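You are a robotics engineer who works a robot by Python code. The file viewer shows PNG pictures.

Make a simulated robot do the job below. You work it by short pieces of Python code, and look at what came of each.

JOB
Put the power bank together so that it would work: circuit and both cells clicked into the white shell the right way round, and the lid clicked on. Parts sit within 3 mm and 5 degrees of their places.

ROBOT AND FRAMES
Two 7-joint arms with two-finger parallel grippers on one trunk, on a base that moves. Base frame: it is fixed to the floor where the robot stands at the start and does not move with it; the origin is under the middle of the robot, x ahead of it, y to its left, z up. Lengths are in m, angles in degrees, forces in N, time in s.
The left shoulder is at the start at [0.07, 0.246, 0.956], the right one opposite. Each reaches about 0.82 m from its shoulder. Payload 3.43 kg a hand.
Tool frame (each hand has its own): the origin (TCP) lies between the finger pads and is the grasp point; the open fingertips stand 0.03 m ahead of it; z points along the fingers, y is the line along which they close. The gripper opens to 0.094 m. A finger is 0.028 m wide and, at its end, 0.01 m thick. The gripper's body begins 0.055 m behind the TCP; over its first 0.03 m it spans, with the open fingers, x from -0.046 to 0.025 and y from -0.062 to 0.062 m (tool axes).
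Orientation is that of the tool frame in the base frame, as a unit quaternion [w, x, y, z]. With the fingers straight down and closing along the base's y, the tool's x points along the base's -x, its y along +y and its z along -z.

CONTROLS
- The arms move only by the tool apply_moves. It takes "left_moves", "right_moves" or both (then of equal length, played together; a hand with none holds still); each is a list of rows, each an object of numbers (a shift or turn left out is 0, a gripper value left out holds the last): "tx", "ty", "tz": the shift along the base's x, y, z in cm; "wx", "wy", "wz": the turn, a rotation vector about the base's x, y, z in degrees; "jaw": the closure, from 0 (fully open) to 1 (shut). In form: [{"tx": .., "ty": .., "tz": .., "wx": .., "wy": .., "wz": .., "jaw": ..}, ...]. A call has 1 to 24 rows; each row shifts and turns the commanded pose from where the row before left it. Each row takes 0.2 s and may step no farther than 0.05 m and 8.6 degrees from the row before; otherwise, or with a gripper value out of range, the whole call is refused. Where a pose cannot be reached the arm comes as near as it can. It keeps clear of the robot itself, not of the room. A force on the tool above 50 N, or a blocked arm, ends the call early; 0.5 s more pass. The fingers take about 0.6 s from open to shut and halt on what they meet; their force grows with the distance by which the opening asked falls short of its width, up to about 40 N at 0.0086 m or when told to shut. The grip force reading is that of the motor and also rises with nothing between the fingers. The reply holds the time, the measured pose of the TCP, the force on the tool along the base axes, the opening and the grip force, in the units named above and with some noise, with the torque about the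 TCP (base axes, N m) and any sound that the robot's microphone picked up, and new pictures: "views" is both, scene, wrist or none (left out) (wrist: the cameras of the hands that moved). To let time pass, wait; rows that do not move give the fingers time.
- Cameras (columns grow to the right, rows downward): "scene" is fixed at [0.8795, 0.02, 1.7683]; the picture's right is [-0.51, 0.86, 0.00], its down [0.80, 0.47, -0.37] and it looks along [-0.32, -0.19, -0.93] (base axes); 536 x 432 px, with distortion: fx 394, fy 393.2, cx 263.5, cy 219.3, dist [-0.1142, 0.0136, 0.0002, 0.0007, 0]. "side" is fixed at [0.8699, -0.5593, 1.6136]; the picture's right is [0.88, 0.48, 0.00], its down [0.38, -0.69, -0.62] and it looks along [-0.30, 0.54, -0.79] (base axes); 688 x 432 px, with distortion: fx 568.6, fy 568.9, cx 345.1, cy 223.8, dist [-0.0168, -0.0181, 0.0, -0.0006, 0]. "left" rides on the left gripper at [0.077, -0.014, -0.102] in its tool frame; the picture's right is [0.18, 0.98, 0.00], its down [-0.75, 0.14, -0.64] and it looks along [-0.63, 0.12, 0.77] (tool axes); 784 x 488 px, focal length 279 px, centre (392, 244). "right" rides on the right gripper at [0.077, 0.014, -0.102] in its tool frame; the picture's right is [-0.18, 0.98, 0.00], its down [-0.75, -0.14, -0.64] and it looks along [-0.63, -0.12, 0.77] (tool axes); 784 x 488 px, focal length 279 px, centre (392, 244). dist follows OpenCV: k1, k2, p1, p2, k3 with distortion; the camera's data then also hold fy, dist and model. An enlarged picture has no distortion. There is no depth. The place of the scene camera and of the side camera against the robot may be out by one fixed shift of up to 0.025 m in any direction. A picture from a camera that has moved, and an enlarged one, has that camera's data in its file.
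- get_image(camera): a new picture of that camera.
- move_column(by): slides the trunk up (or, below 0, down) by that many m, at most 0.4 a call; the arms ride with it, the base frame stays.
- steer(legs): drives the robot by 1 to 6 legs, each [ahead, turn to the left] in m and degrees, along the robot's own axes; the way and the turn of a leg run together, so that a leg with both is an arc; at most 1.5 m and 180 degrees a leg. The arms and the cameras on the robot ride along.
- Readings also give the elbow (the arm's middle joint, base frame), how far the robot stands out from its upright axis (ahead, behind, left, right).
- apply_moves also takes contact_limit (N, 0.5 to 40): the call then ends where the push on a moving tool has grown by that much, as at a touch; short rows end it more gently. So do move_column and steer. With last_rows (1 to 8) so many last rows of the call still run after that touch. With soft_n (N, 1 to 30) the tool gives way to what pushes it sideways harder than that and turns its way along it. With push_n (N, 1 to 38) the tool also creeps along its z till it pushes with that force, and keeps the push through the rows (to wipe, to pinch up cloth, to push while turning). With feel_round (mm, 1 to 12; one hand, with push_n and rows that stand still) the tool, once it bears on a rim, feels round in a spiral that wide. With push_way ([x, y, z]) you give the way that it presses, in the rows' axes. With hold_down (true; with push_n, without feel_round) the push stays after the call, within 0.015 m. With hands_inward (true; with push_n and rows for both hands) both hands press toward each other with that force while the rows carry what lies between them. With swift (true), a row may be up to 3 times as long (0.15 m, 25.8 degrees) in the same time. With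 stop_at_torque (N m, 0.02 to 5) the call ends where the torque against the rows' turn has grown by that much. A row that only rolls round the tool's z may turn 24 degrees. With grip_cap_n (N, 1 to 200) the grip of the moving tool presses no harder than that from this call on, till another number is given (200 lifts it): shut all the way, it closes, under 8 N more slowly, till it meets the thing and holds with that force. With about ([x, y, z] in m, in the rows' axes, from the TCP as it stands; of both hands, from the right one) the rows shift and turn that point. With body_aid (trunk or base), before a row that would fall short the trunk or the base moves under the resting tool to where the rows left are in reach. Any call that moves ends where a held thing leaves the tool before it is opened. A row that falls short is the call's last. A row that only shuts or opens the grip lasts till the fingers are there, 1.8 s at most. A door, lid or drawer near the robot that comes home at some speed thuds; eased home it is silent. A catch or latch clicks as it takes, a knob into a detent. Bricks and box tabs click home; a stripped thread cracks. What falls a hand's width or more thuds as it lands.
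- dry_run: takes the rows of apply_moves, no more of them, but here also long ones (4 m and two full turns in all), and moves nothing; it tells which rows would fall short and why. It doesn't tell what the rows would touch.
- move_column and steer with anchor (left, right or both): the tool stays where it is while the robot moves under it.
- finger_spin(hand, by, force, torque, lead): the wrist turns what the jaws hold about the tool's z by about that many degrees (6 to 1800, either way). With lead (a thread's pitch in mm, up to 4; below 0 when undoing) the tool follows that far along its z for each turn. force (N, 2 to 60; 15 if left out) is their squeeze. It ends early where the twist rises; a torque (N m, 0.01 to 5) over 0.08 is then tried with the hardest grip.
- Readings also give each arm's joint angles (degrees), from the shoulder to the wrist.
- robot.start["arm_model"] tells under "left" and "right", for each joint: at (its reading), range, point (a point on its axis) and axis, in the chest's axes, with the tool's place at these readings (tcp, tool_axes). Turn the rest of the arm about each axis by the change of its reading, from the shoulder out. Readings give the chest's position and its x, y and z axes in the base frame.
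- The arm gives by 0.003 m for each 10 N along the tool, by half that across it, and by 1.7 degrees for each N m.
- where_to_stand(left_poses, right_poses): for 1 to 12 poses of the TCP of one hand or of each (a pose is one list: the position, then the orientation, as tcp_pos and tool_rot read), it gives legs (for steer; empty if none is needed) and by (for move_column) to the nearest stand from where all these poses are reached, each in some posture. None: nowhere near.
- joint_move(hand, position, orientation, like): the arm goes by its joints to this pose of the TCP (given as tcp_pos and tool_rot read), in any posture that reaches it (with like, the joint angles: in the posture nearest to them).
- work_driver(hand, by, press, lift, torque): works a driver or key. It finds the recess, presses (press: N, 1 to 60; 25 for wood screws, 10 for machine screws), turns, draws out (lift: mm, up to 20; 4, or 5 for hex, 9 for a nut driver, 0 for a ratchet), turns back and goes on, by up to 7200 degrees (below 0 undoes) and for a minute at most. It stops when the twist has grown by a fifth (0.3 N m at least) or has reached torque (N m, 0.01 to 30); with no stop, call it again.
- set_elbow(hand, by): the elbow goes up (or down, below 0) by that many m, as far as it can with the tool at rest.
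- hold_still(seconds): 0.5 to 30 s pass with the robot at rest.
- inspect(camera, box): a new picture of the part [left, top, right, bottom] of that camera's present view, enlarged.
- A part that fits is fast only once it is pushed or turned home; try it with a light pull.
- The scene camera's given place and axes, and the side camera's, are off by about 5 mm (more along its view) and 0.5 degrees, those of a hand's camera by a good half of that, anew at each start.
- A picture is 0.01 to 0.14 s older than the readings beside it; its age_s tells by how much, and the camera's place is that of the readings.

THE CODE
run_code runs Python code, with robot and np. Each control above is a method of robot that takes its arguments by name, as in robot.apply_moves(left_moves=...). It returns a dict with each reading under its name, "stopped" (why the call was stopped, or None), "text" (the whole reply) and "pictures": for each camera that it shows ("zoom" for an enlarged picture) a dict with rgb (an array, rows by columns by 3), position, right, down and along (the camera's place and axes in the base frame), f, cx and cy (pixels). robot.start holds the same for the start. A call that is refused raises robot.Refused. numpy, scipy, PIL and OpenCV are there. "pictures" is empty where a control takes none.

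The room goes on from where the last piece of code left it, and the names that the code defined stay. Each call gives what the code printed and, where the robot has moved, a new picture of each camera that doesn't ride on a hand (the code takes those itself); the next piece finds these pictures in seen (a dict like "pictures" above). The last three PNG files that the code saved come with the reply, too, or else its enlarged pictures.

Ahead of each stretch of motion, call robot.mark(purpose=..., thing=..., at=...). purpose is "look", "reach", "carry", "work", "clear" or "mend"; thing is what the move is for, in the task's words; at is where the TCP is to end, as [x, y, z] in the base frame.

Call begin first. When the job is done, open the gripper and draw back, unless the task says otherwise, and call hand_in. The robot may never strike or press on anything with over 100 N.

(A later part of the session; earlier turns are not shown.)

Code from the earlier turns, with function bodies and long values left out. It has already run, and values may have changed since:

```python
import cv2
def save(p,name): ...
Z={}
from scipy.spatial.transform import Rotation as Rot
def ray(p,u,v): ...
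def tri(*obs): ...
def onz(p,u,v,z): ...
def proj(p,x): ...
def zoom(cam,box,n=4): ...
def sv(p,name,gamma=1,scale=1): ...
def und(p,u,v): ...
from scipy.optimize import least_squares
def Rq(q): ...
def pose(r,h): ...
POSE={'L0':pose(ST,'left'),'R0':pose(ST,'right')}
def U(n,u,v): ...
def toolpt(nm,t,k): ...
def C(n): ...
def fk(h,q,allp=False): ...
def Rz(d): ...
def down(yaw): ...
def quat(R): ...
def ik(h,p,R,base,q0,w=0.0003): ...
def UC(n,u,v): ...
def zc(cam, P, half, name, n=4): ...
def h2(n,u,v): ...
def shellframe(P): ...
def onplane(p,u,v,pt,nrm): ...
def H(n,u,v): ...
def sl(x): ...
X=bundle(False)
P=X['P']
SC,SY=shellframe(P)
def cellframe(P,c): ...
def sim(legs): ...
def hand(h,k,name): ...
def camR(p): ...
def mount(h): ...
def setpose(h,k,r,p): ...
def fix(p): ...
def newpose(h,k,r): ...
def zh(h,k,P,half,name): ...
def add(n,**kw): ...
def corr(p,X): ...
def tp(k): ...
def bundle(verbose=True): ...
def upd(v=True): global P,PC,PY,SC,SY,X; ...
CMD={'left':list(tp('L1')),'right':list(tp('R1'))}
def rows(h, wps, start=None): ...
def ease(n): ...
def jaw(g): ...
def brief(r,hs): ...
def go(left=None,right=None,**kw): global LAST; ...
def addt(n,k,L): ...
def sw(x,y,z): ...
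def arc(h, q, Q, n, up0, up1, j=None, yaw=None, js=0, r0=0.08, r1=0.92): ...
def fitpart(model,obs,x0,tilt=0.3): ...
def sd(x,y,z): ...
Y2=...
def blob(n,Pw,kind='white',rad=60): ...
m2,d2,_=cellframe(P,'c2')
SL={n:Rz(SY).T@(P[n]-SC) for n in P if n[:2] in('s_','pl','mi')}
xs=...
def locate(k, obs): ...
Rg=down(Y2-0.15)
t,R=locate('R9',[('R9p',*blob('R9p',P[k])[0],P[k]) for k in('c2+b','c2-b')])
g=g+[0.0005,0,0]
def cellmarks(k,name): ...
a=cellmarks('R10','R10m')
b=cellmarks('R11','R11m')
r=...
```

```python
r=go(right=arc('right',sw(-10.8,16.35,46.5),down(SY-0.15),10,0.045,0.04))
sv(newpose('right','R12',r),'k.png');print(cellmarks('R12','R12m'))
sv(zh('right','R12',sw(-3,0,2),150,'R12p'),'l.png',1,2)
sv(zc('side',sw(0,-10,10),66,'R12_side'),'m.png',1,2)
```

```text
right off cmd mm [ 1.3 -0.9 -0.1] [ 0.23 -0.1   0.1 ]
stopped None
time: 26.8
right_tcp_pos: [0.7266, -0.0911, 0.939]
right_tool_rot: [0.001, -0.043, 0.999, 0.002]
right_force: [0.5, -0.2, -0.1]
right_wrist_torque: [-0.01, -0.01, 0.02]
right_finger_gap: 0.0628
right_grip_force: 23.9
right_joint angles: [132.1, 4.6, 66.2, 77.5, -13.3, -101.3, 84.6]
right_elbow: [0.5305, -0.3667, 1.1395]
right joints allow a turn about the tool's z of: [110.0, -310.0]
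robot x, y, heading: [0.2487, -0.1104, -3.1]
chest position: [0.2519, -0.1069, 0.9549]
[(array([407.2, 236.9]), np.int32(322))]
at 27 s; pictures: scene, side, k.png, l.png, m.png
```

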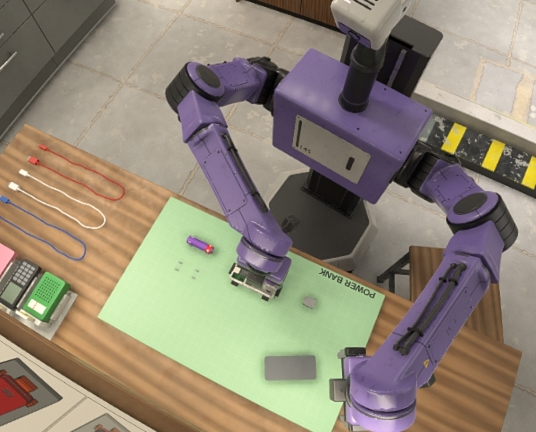

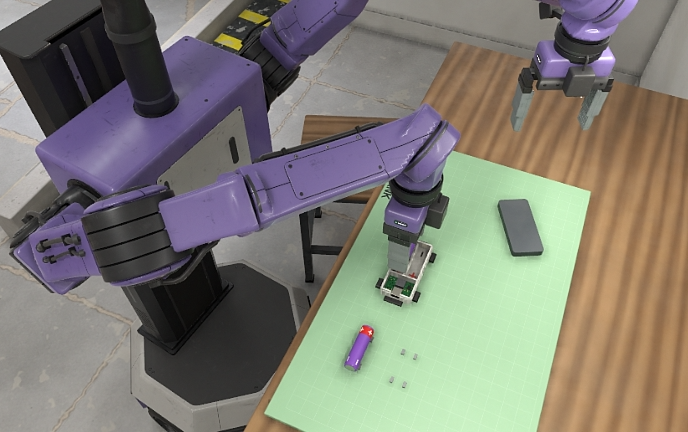

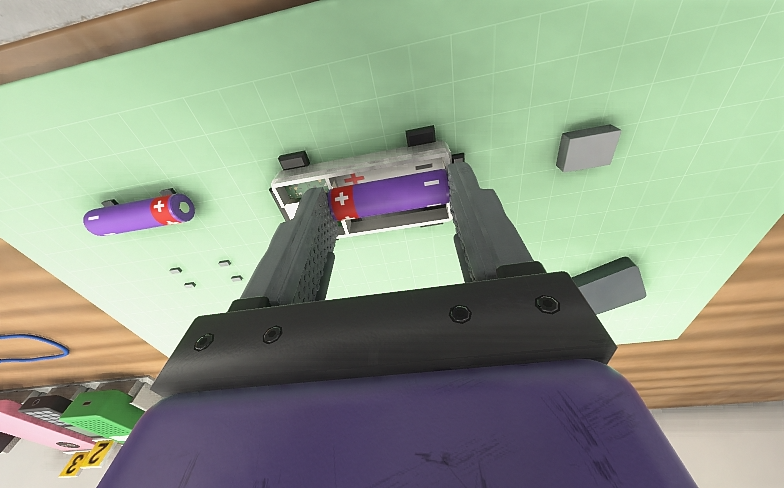

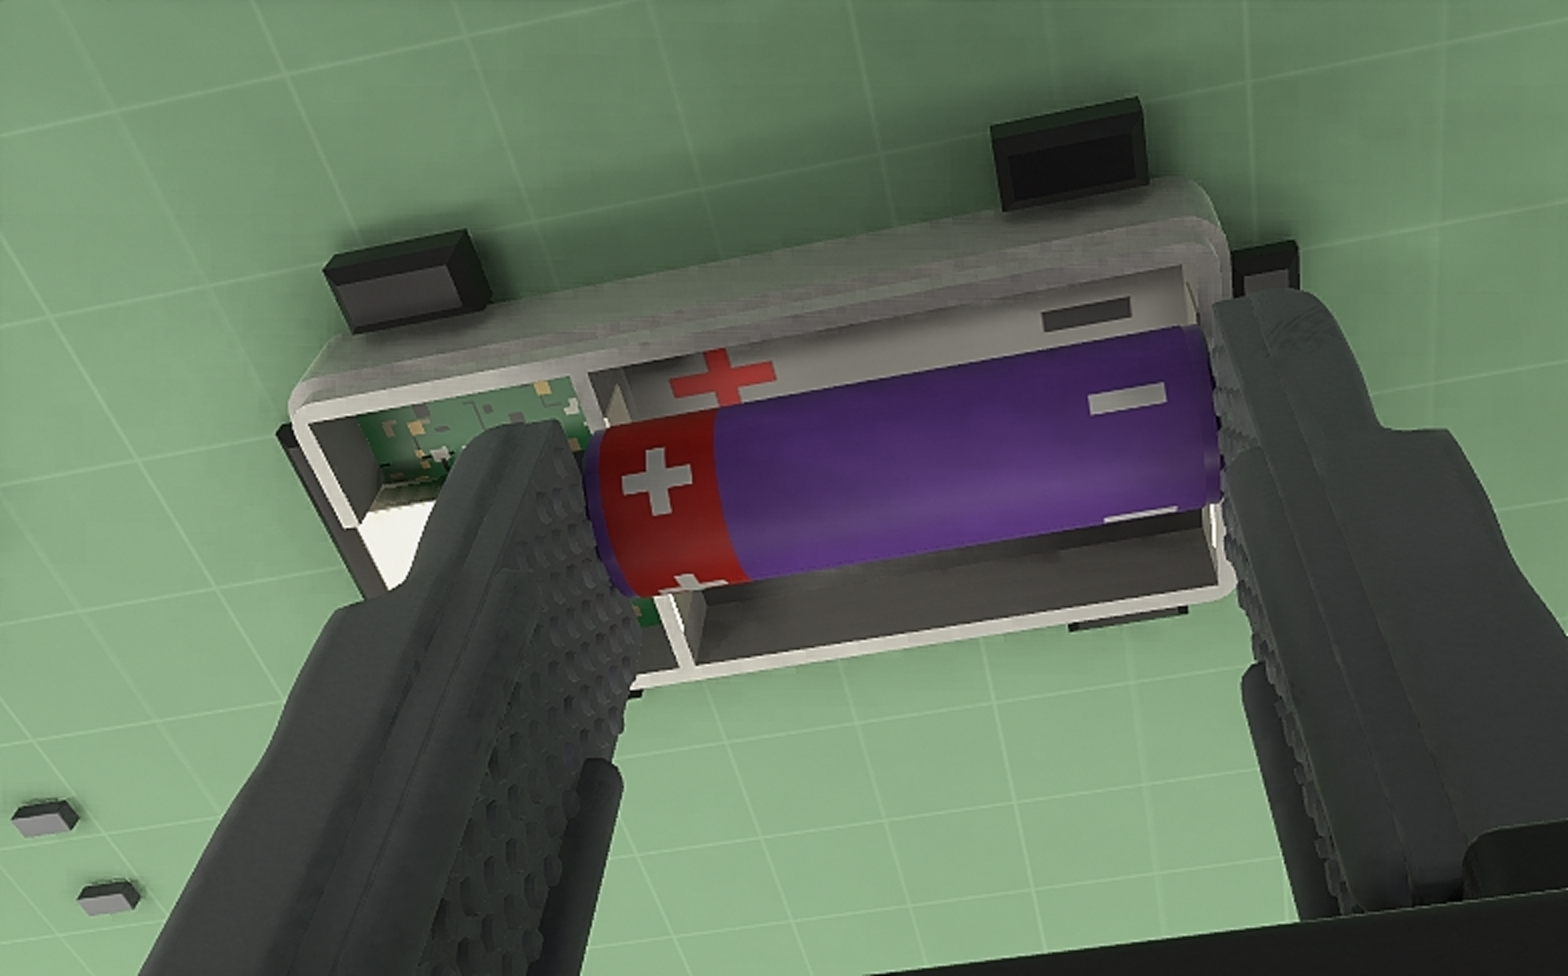

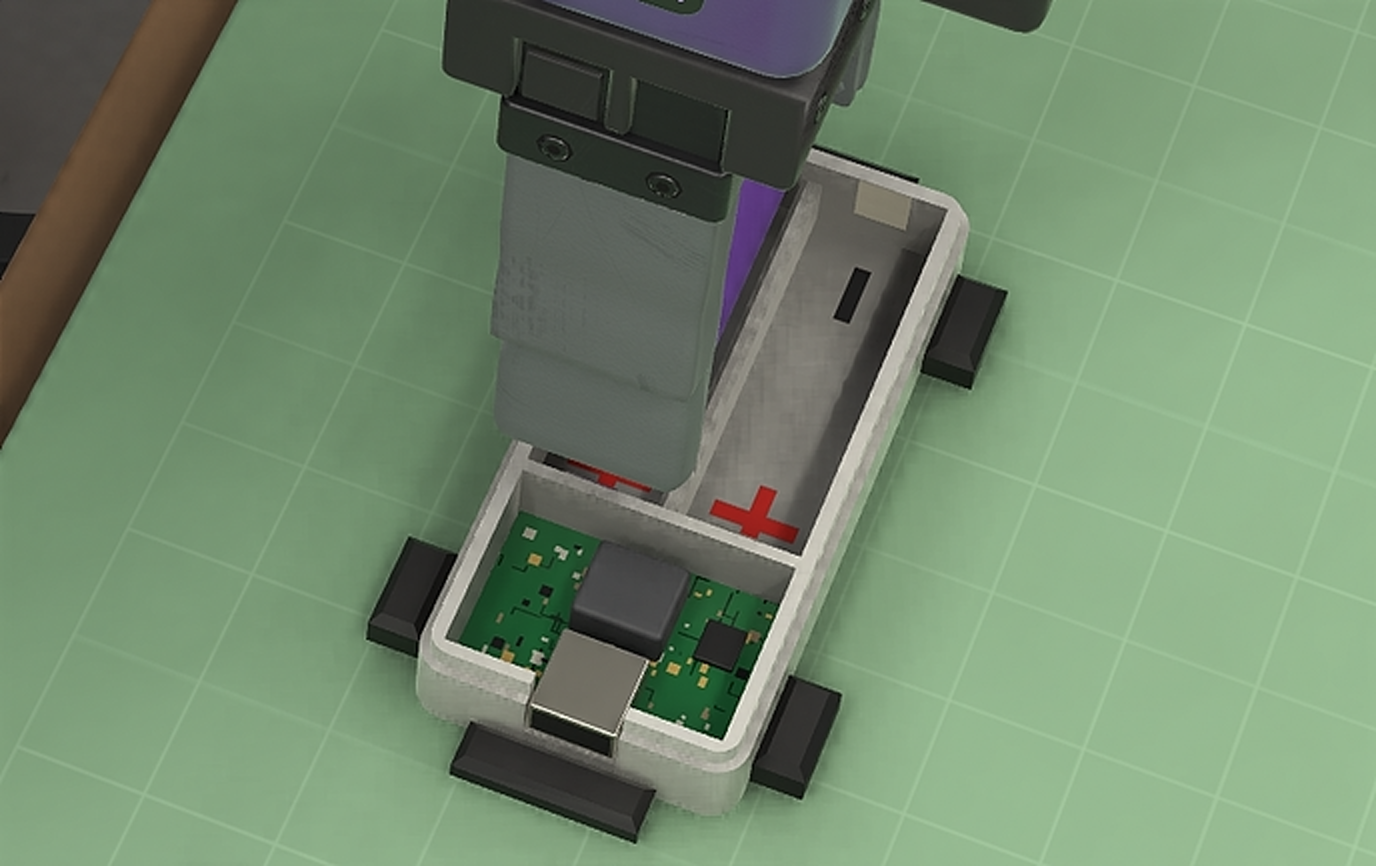

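```python
def fitshell(obs):
    def f(x):
        R=Rz(SY+x[2]);t=sw(x[0],x[1],0);e=[]
        for n,u,v,k in obs:
            c,a,b=H(n,u,v);e+=list(proj(c,t+R@SL[k])-[a,b])
        return np.array(e)
    s=least_squares(f,[0,0,0]);print('shell',s.x,'res',s.fun.round(1));return sw(s.x[0],s.x[1],0),SY+s.x[2]
def O(n,**kw):return [(n,u,v,k) for k,(u,v) in kw.items()]
SC2,SY2=fitshell(O('R12_side',s_A0=(444,638),s_B0=(724,740),s_A1=(522,469),s_B1=(796,568),s_B2=(801,557),s_B3=(948,210),plusB=(754,521),minB=(852,295)))
def s2w(v):return SC2+Rz(SY2)@np.array(v)/1000
def w2s(x):return (Rz(SY2).T@(x-SC2)*1000).round(2)
def locsh(k,obs):
    t,R=locate(k,[h2(n,u,v)+(s2w(SL[q]*1000),) for n,u,v,q in obs]);print('tool',w2s(t),Rot.from_matrix(R@down(SY2).T).as_rotvec(degrees=True));return t,R
t,R=locsh('R12',O('R12p',s_A0=(306,423),s_A1=(569,375),s_A2=(588,372),s_B1=(679,667),s_B2=(695,664),s_A3=(1182,265),s_B3=(1217,584),plusA=(723,380),minA=(1086,314)))
print('cmd',w2s(CMD['right'][0]))
def heldcell(n,pp,pm,t,side):
    z=t[2]-0.0345+0.0065
    a=onz(*H(n,*pp),z);b=onz(*H(n,*pm),z);a=w2s(a);b=w2s(b)
    print('marks',a,b,'len',np.linalg.norm(a-b),'centre',(a+b)/2+[6.3*side,0,-6.5],'yaw',np.degrees(np.arctan2(a[0]-b[0],b[1]-a[1])))
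heldcell('R12p',(657,481),(1127,399),t,1)
print(P['c2+b']-m2,P['c2-b']-m2)
```

```text
shell [ 0.5808 -0.3525 -0.0026] res [ 0.4  0.1 -0.7  0.2  0.3  0.3 -0.2  0.1 -0.1 -0.4  0.1 -0.6  0.2  0.2
  0.   0. ]
res [ 1.1  0.3 -0.5  0.5 -0.7  0.5 -0.6 -0.3 -0.4 -0.   4.5 -0.8 -0.8 -0.4
 -0.9 -0.2 -1.6  0.5 -0.7  2.   1.3 -0.   0.1 -0.1]
tool [-10.83  16.81  47.34] [ 0.2085 -0.0465 -0.051 ]
cmd [-11.38  16.7   46.5 ]
marks [-16.7   -7.14  19.34] [-16.87  40.44  19.34] len 47.58030369806397 centre [-10.485  16.65   12.84 ] yaw 0.2047129270692132
[-0.0043 -0.0241  0.0063] [-0.0085  0.0231  0.0063]
at 27 s; pictures: none, as the robot has not moved
```

```python
p0,R0=CMD['right'];R1=Rz(-0.15)@R0
robot.mark(purpose='carry',thing='cell',at=list(s2w([-11.05,16.5,31])))
r=go(right=[(p0+sd(-0.4,-0.12,-2),R1,1,None),(p0+sd(-0.4,-0.12,-14),R1,4,None)],contact_limit=5)
newpose('right','R13',r)
sv(zh('right','R13',sw(-3,0,2),150,'R13p'),'l.png',1,2)
sv(zc('side',sw(0,-10,10),66,'R13_side'),'m.png',1,2)
```

```text
right off cmd mm [-0.1 -1.7  2.7] [ 0.35 -0.1   0.25]
stopped stopped in row 5 (right hand): the force on the tool changed by as much as was asked; the commanded pose now lies on the row's line, as far along as the tool got
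time: 28.6
right_tcp_pos: [0.7248, -0.0921, 0.9278]
right_tool_rot: [0.001, -0.043, 0.999, 0.003]
right_force: [-0.2, 0.5, 0.9]
right_wrist_torque: [-0.02, 0.03, 0.02]
right_finger_gap: 0.0628
right_grip_force: 23.9
right_joint angles: [130.8, 5.2, 66.6, 78.8, -15.3, -100.0, 85.0]
right_elbow: [0.5348, -0.3706, 1.1362]
right joints allow a turn about the tool's z of: [120.0, -310.0]
robot x, y, heading: [0.2487, -0.1104, -3.1]
chest position: [0.2515, -0.1062, 0.9554]
stopped in row 5 (right hand): the force on the tool changed by as much as was asked; the commanded pose now lies on the row's line, as far along as the tool got
at 29 s; pictures: scene, side, l.png, m.png
```

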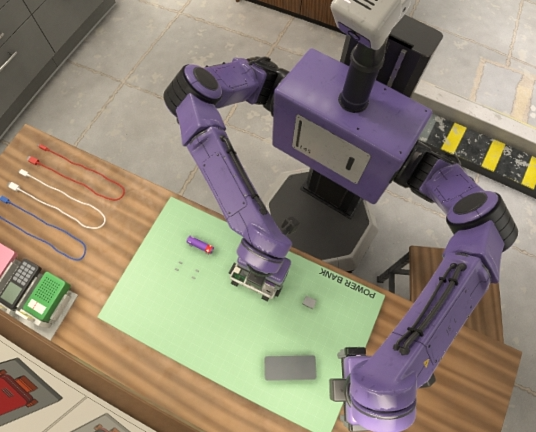

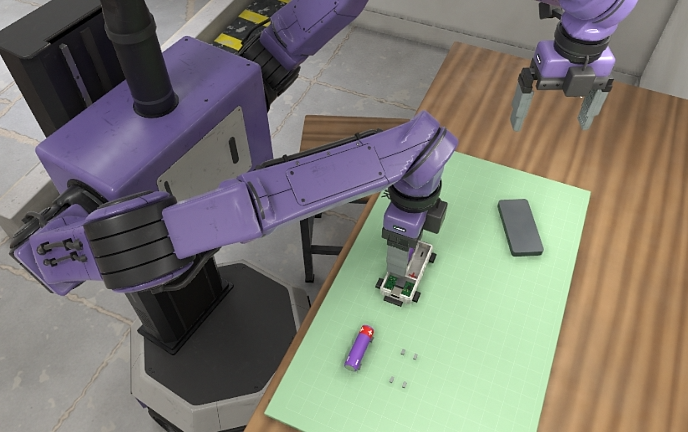

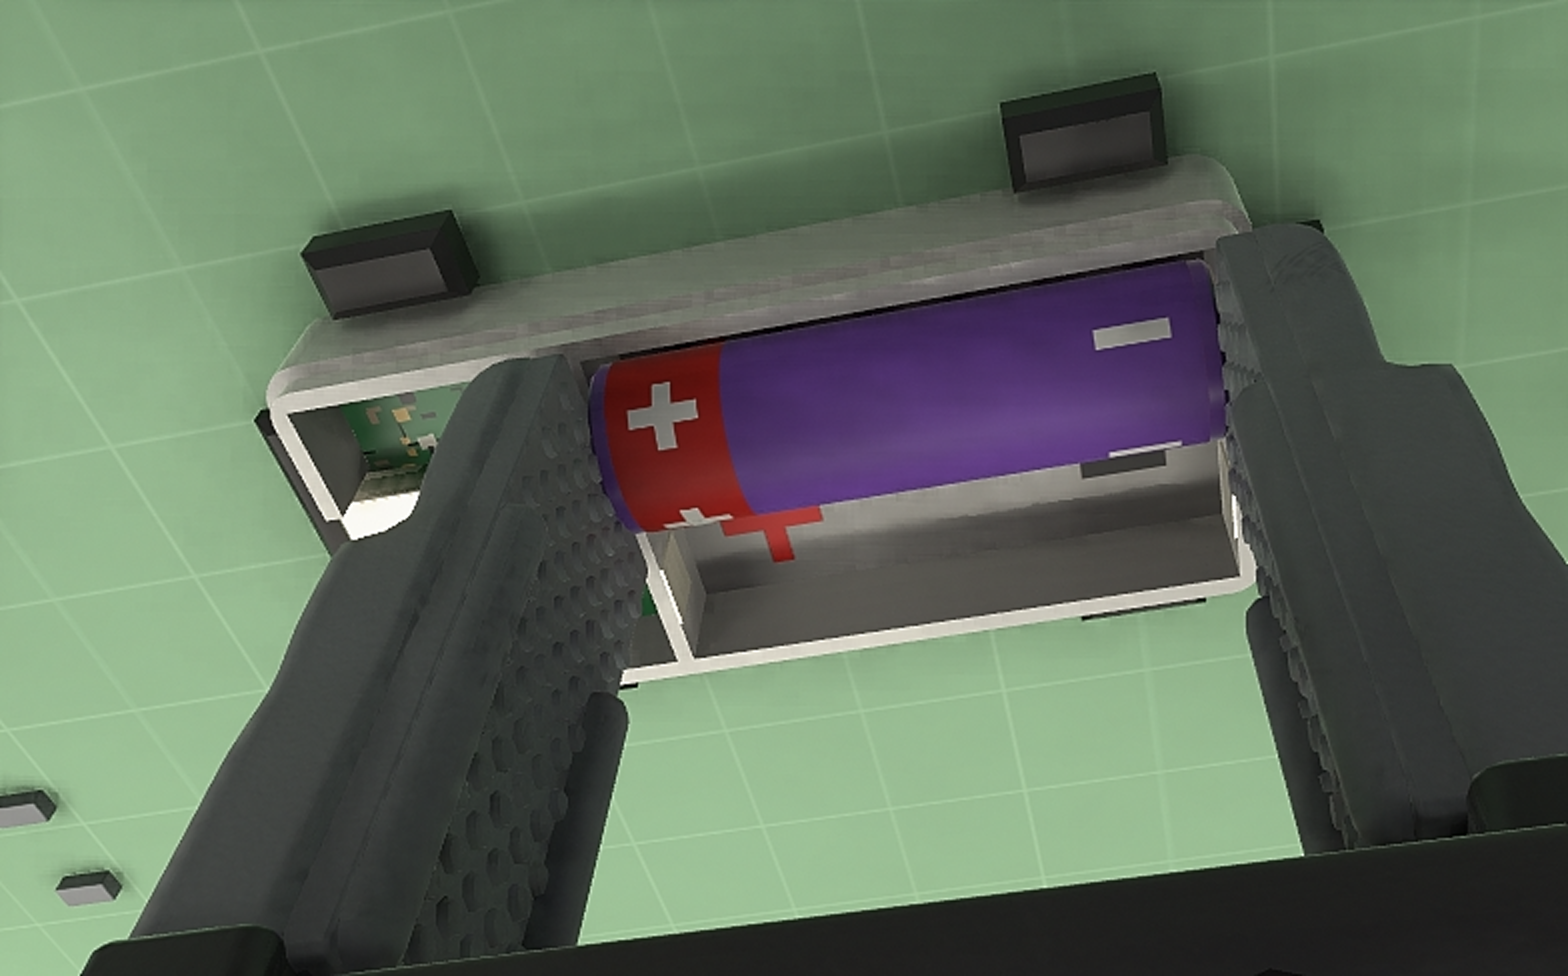

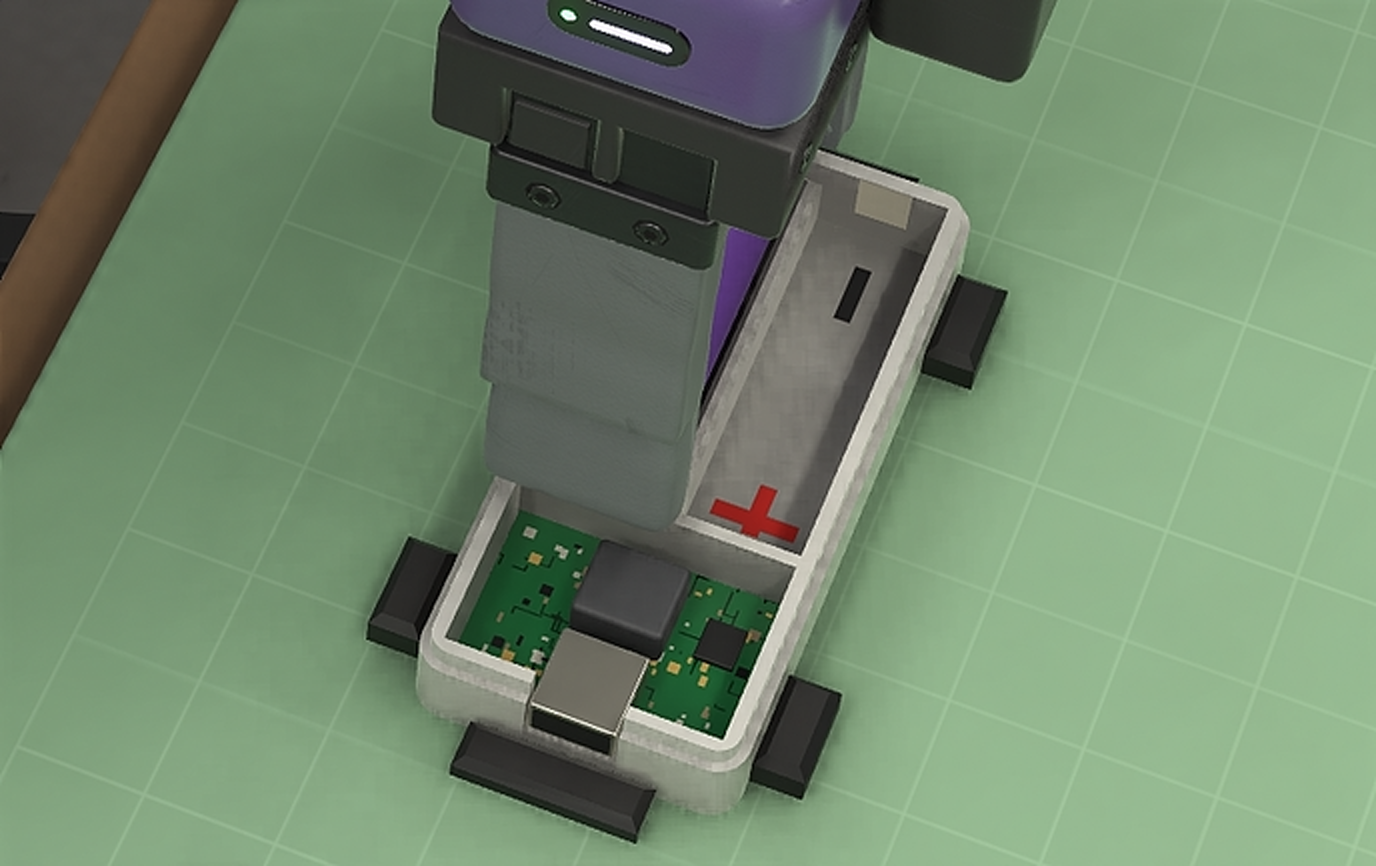

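```python
SC2,SY2=fitshell(O('R13_side',s_A0=(444,637),s_B0=(724,738),s_B1=(796,567),s_B2=(801,556),s_B3=(948,209),plusB=(754,520),minB=(852,295)))
t,R=locsh('R13',O('R13p',s_A0=(286,413),s_B1=(677,661),s_B2=(694,658),s_A3=(1203,251),s_B3=(1241,577)))
print('cmd',w2s(CMD['right'][0]),'read',w2s(POSE['R13'][0]))
heldcell('R13p',(662,416),(1132,334),t,1)
sv(zh('right','R13',s2w([-11,-16.7,2]),40,'t1'),'l.png',0.7,1)
sv(zh('right','R13',s2w([-11,49.7,2]),40,'t2'),'m.png',0.7,1)
```

```text
shell [ 0.5393 -0.1992 -0.0042] res [ 0.5  0.1 -0.6  0.8 -0.2  0.1 -0.1 -0.4  0.1 -0.5  0.3  0.2  0.1 -0.4]
res [ 0.2  1.2 -1.  -0.1 -1.   0.2  4.5 -0.3 -2.9 -0.5  0.3  1.8  1.9 -0.1
  0.1 -0.5]
tool [-11.73  16.72  36.59] [ 0.291  -0.0148 -0.0928]
cmd [-11.74  16.43  32.5 ] read [-12.03  15.65  35.43]
marks [-17.64  -7.23   8.59] [-17.73  40.42   8.59] len 47.65008499467761 centre [-11.385  16.595   2.09 ] yaw 0.10821855244862778
at 29 s; pictures: l.png, m.png
```

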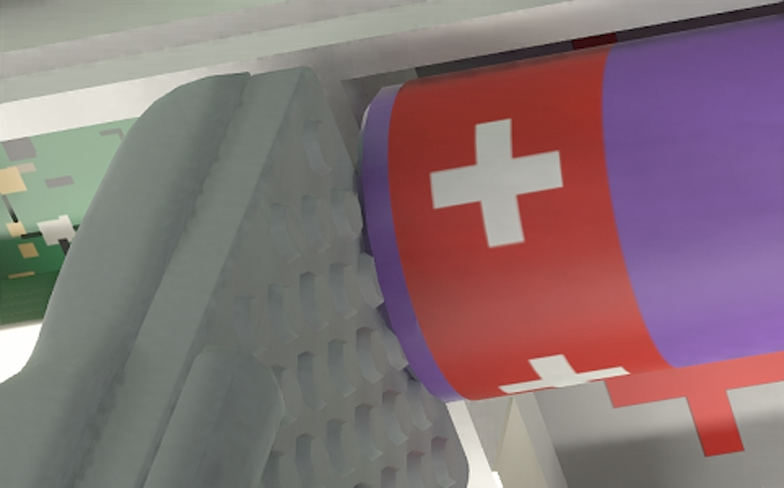

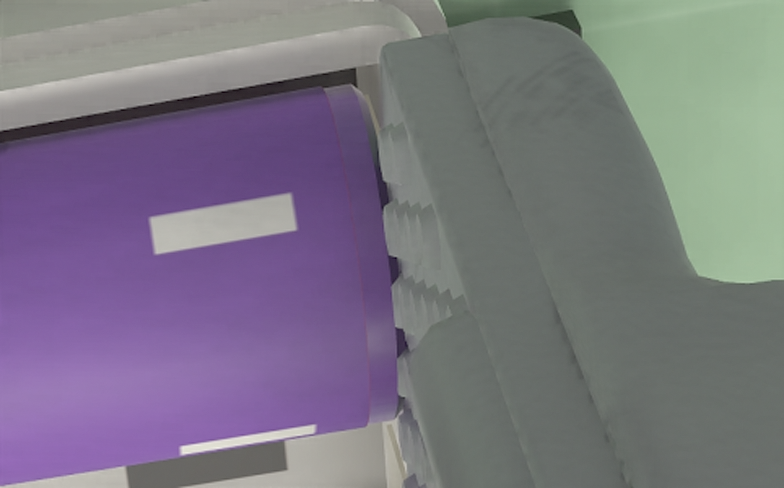

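```python
CMD['right'][0][2]=SC[2]+0.0355
p0,R0=CMD['right'];q=p0+sd(0.2,0,-12)
robot.mark(purpose='work',thing='cell',at=list(s2w([-11.05,16.5,30.7])))
r=go(right=[(q,R0,6,None),(q,R0,2,None)],contact_limit=28)
newpose('right','R14',r);print(w2s(POSE['R14'][0]))
sv(zh('right','R14',sw(-3,0,2),150,'R14p'),'l.png',1,2)
sv(zc('side',sw(0,-10,10),66,'R14_side'),'m.png',1,2)
```

```text
right off cmd mm [ 1.1 -0.3  5.7] [ 0.01 -0.34  0.36]
stopped None
time: 30.3
right_tcp_pos: [0.7262, -0.0906, 0.9218]
right_tool_rot: [0.003, -0.044, 0.999, 0.0]
right_force: [-0.6, -0.4, 13.3]
right_mean force: [0.24, -0.27, 12.78]
right_wrist_torque: [-0.18, 0.02, 0.03]
right_finger_gap: 0.0628
right_grip_force: 23.9
right_joint angles: [130.6, 5.1, 66.1, 79.4, -16.2, -98.9, 84.7]
right_elbow: [0.5358, -0.368, 1.1374]
right joints allow a turn about the tool's z of: [120.0, -310.0]
robot x, y, heading: [0.2487, -0.1104, -3.1]
chest position: [0.2504, -0.1062, 0.9557]
heard: snap
[-11.65  16.84  29.76]
at 30 s; pictures: scene, side, l.png, m.png
```

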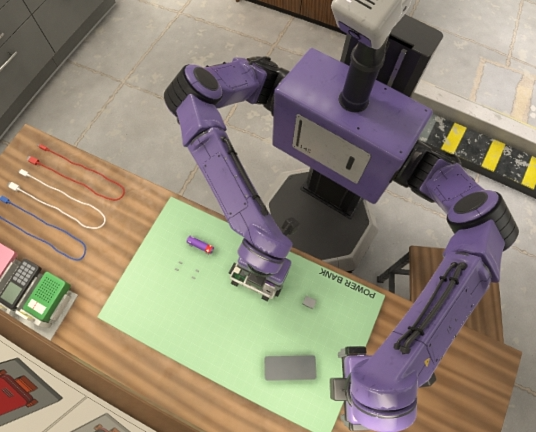

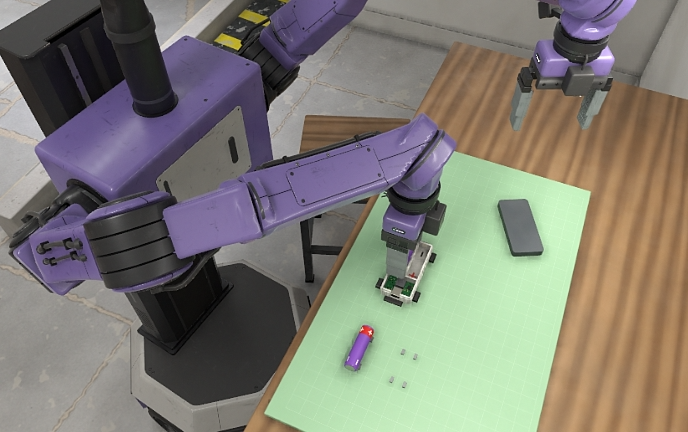

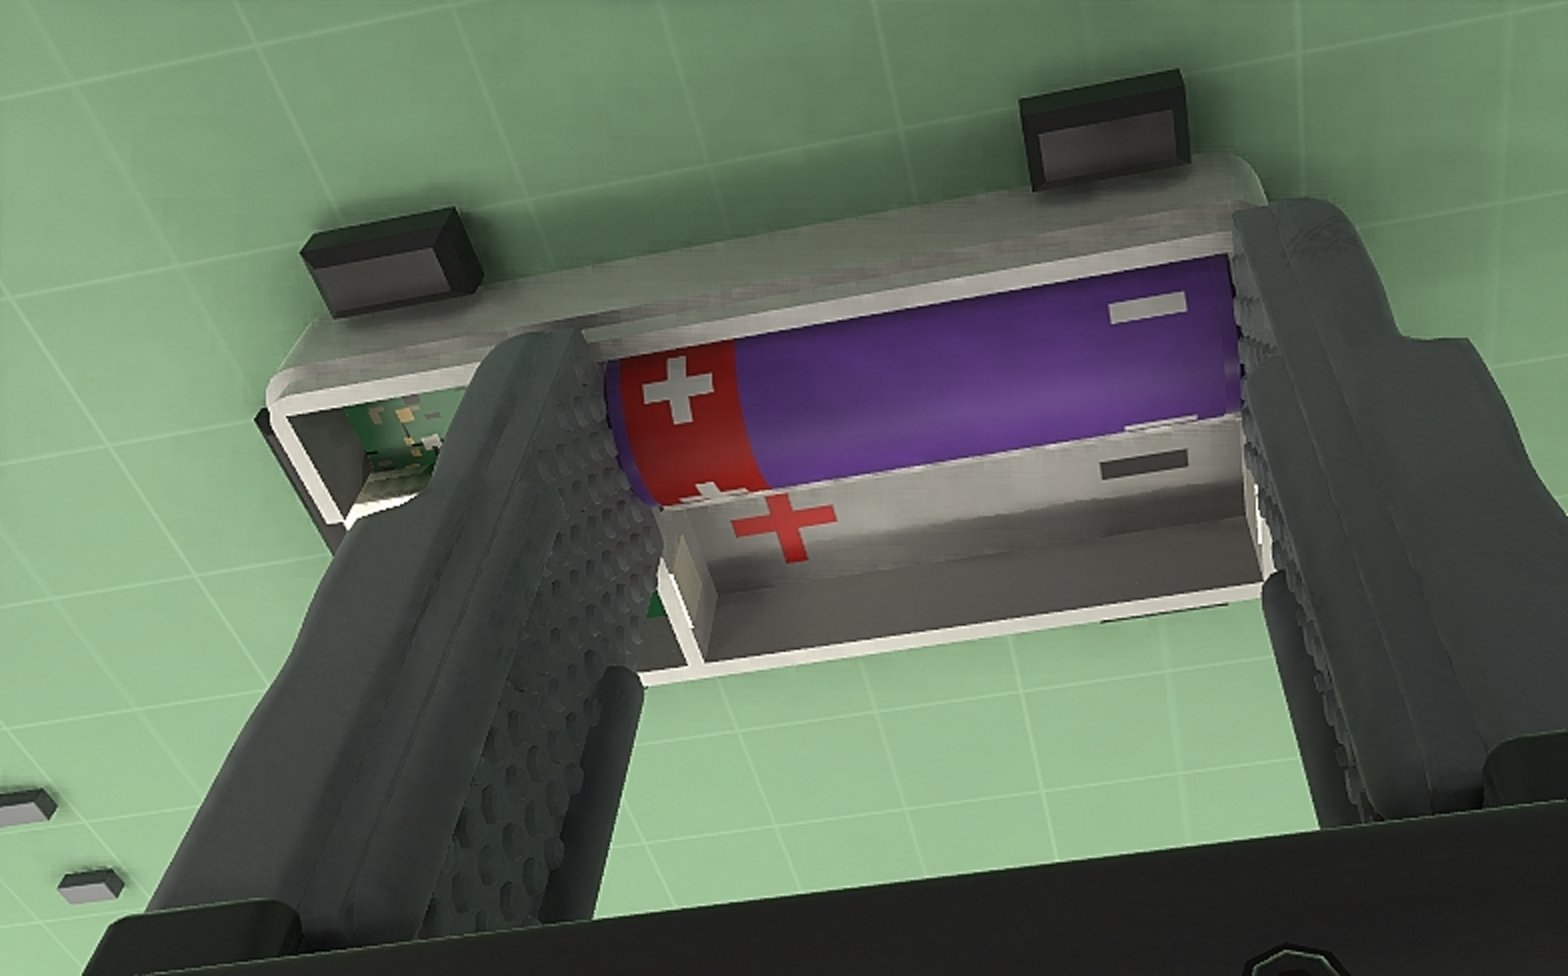

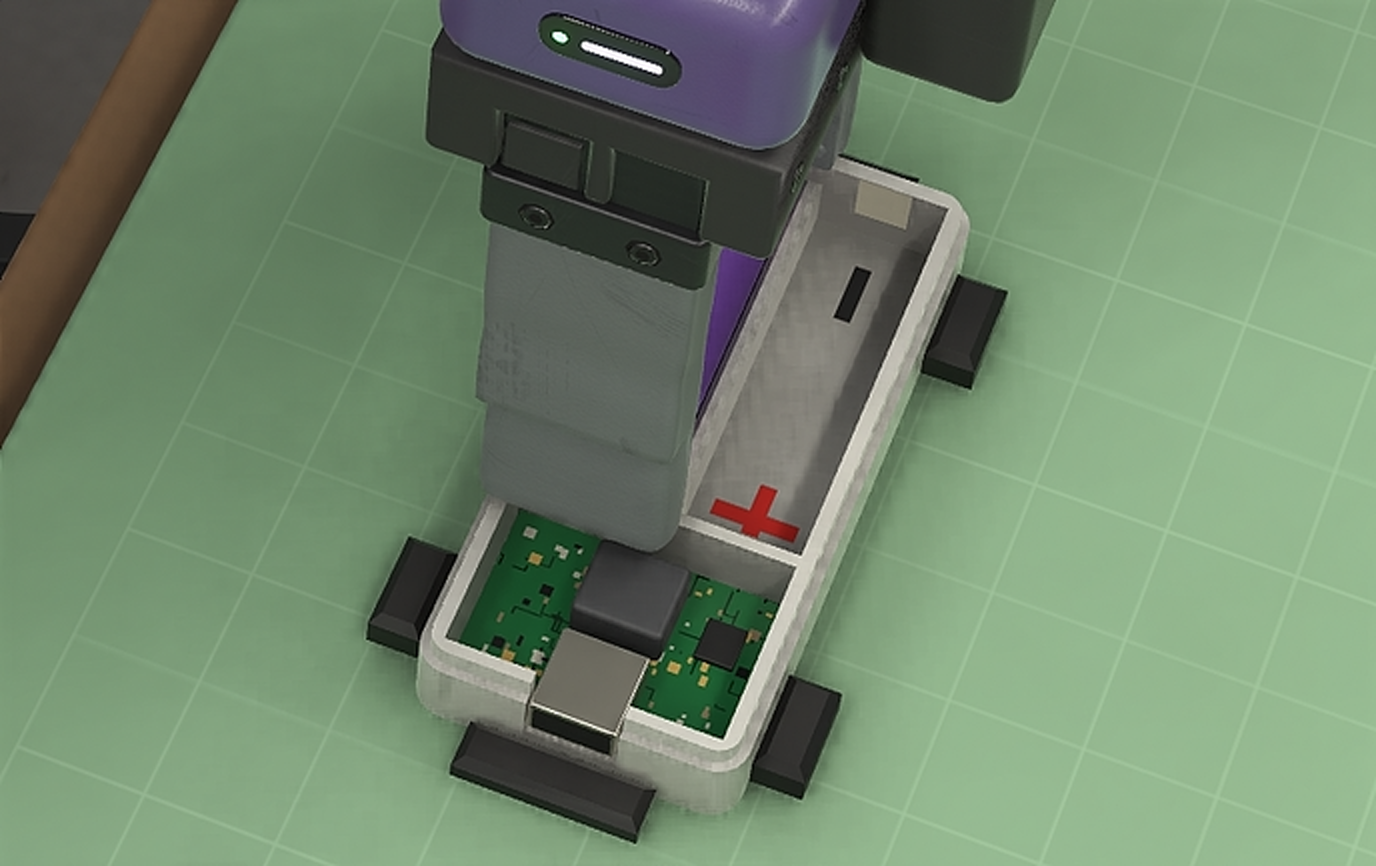

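```python
p0,R0=CMD['right']
robot.mark(purpose='work',thing='cell',at=list(p0+sd(0,0,9)))
r=go(right=[(p0+sd(0,0,6),R0,2,None),(p0+sd(0,0,9),R0,2,None)])
newpose('right','R15',r);print(w2s(POSE['R15'][0]))
sv(zh('right','R15',sw(-3,0,2),150,'R15p'),'l.png',1,2)
sv(zc('side',sw(0,-10,10),66,'R15_side'),'m.png',1,2)
```

```text
right off cmd mm [ 0.1 -0.3  0.1] [0.11 0.23 0.25]
stopped None
time: 31.5
right_tcp_pos: [0.7252, -0.0906, 0.9252]
right_tool_rot: [-0.002, -0.043, 0.999, 0.001]
right_force: [-1.3, -0.6, -1.3]
right_wrist_torque: [-0.04, 0.15, 0.0]
right_finger_gap: 0.0628
right_grip_force: 23.2
right_joint angles: [130.8, 4.8, 66.0, 78.7, -15.1, -99.6, 84.5]
right_elbow: [0.5364, -0.3644, 1.1374]
right joints allow a turn about the tool's z of: [120.0, -310.0]
robot x, y, heading: [0.2487, -0.1104, -3.1]
chest position: [0.2512, -0.1073, 0.9555]
[-11.58  16.97  32.29]
at 31 s; pictures: scene, side, l.png, m.png
```

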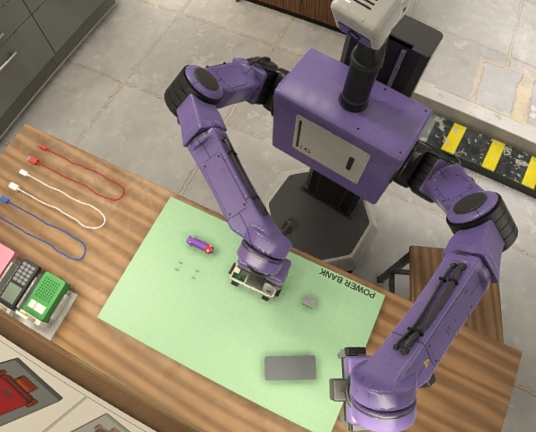

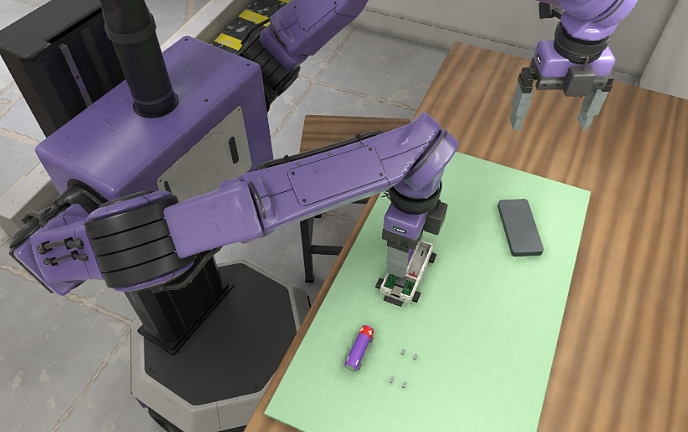

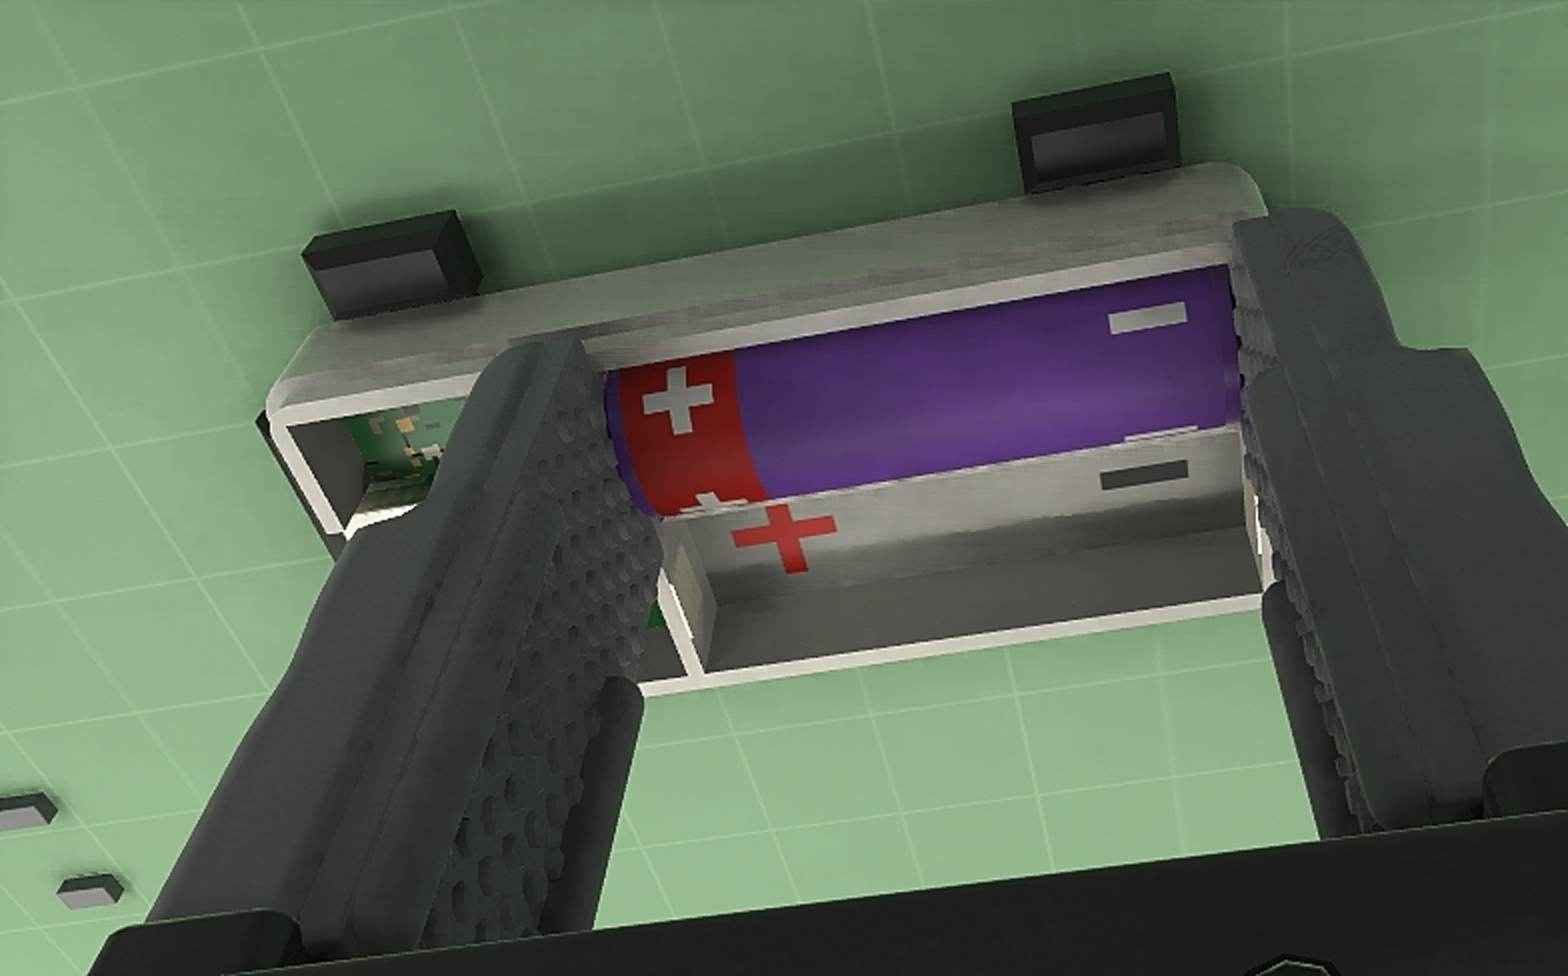

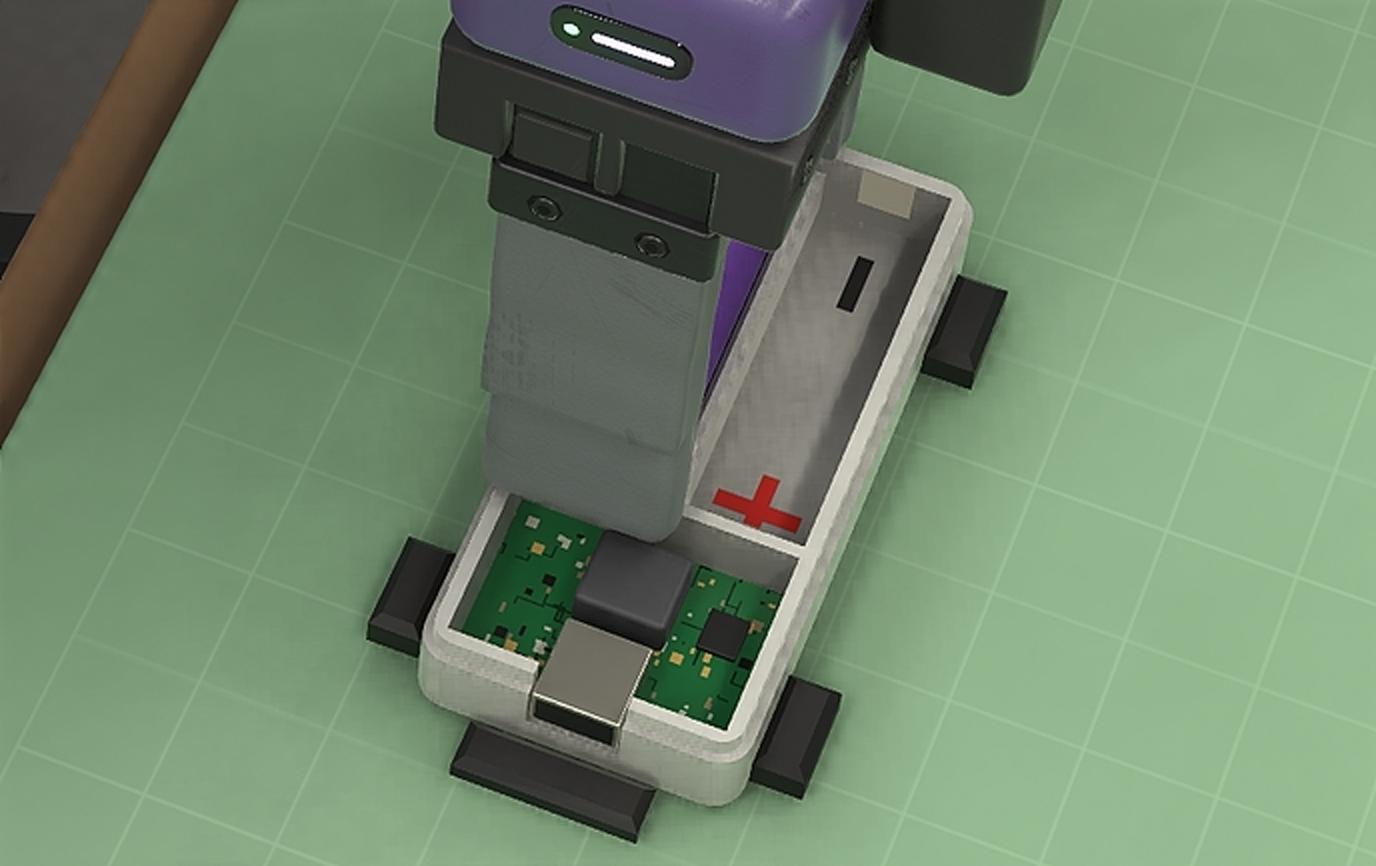

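```python
p0,R0=CMD['right']
robot.mark(purpose='clear',thing='cell',at=list(p0+sd(0,0,15)))
r=go(right=[(p0+sd(0,0,-2.6),R0,2,None),(p0+sd(0,0,-2.6),R0,1,jaw(0.078))])
m1,d1,_=cellframe(P,'c1');Y1=np.degrees(np.arctan2(-d1[0],d1[1]))
g=m1+Rz(Y1)@[-0.0022,0,0];g[2]=0.9214;Rg=down(Y1-0.2)
if r['right_finger_gap']>0.07:
    robot.mark(purpose='reach',thing='second cell',at=list(g))
    r=go(right=arc('right',g+[0,0,0.014],Rg,9,0.06,0.035)+[(g,Rg,3,None,[1,1,.4])])
    newpose('right','R16',r)
    sv(zh('right','R16',m1+[0,0,0.008],130,'R16p'),'l.png',0.8,2)
    t,R=locate('R16',[('R16p',*blob('R16p',P[k])[0],P[k]) for k in('c1+b','c1-b')]);print((t-m1)*1000,(t-g)*1000)
    print(robot.dry_run(right_moves=rows('right',arc('right',sw(13.7,16.3,46.5),down(SY+180),23,0.07,0.04,yaw=180,r0=0.04,r1=0.97))[0])['text'])
```

```text
right off cmd mm [-0.   0.1  1.5] [ 0.23 -0.11  0.36]
stopped None
time: 32.3
right_tcp_pos: [0.7251, -0.0902, 0.924]
right_tool_rot: [0.001, -0.044, 0.999, 0.002]
right_force: [0.4, -0.4, -0.1]
right_wrist_torque: [0.01, -0.01, 0.0]
right_finger_gap: 0.0781
right_grip_force: 0.0
right_joint angles: [130.8, 4.9, 65.9, 79.2, -15.6, -98.9, 84.4]
right_elbow: [0.537, -0.3658, 1.1362]
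right joints allow a turn about the tool's z of: [120.0, -310.0]
robot x, y, heading: [0.2488, -0.1104, -3.1]
chest position: [0.2516, -0.1073, 0.9555]
right off cmd mm [0.3 0.5 1.9] [ 0.23 -0.1   0.19]
stopped None
time: 35.2
right_tcp_pos: [0.733, -0.2556, 0.9233]
right_tool_rot: [0.001, -0.044, 0.999, 0.002]
right_force: [0.0, 0.6, 0.0]
right_wrist_torque: [-0.02, 0.01, 0.02]
right_finger_gap: 0.0781
right_grip_force: 0.1
right_joint angles: [133.7, 31.6, 61.2, 95.8, -22.3, -102.1, 76.6]
right_elbow: [0.4987, -0.4957, 1.1275]
right joints allow a turn about the tool's z of: [150.0, -300.0]
robot x, y, heading: [0.2487, -0.1104, -3.1]
chest position: [0.2515, -0.1074, 0.9558]
res [  6.7  22.9  -7.9 -26.4 -10.2  -2.2  -2.2   3.4   0.8  -5.9]
[-8.2919 -1.0304 34.1131] [-6.1004 -0.8367 -0.4872]
every row is in reach
at 35 s; pictures: scene, side, l.png
```

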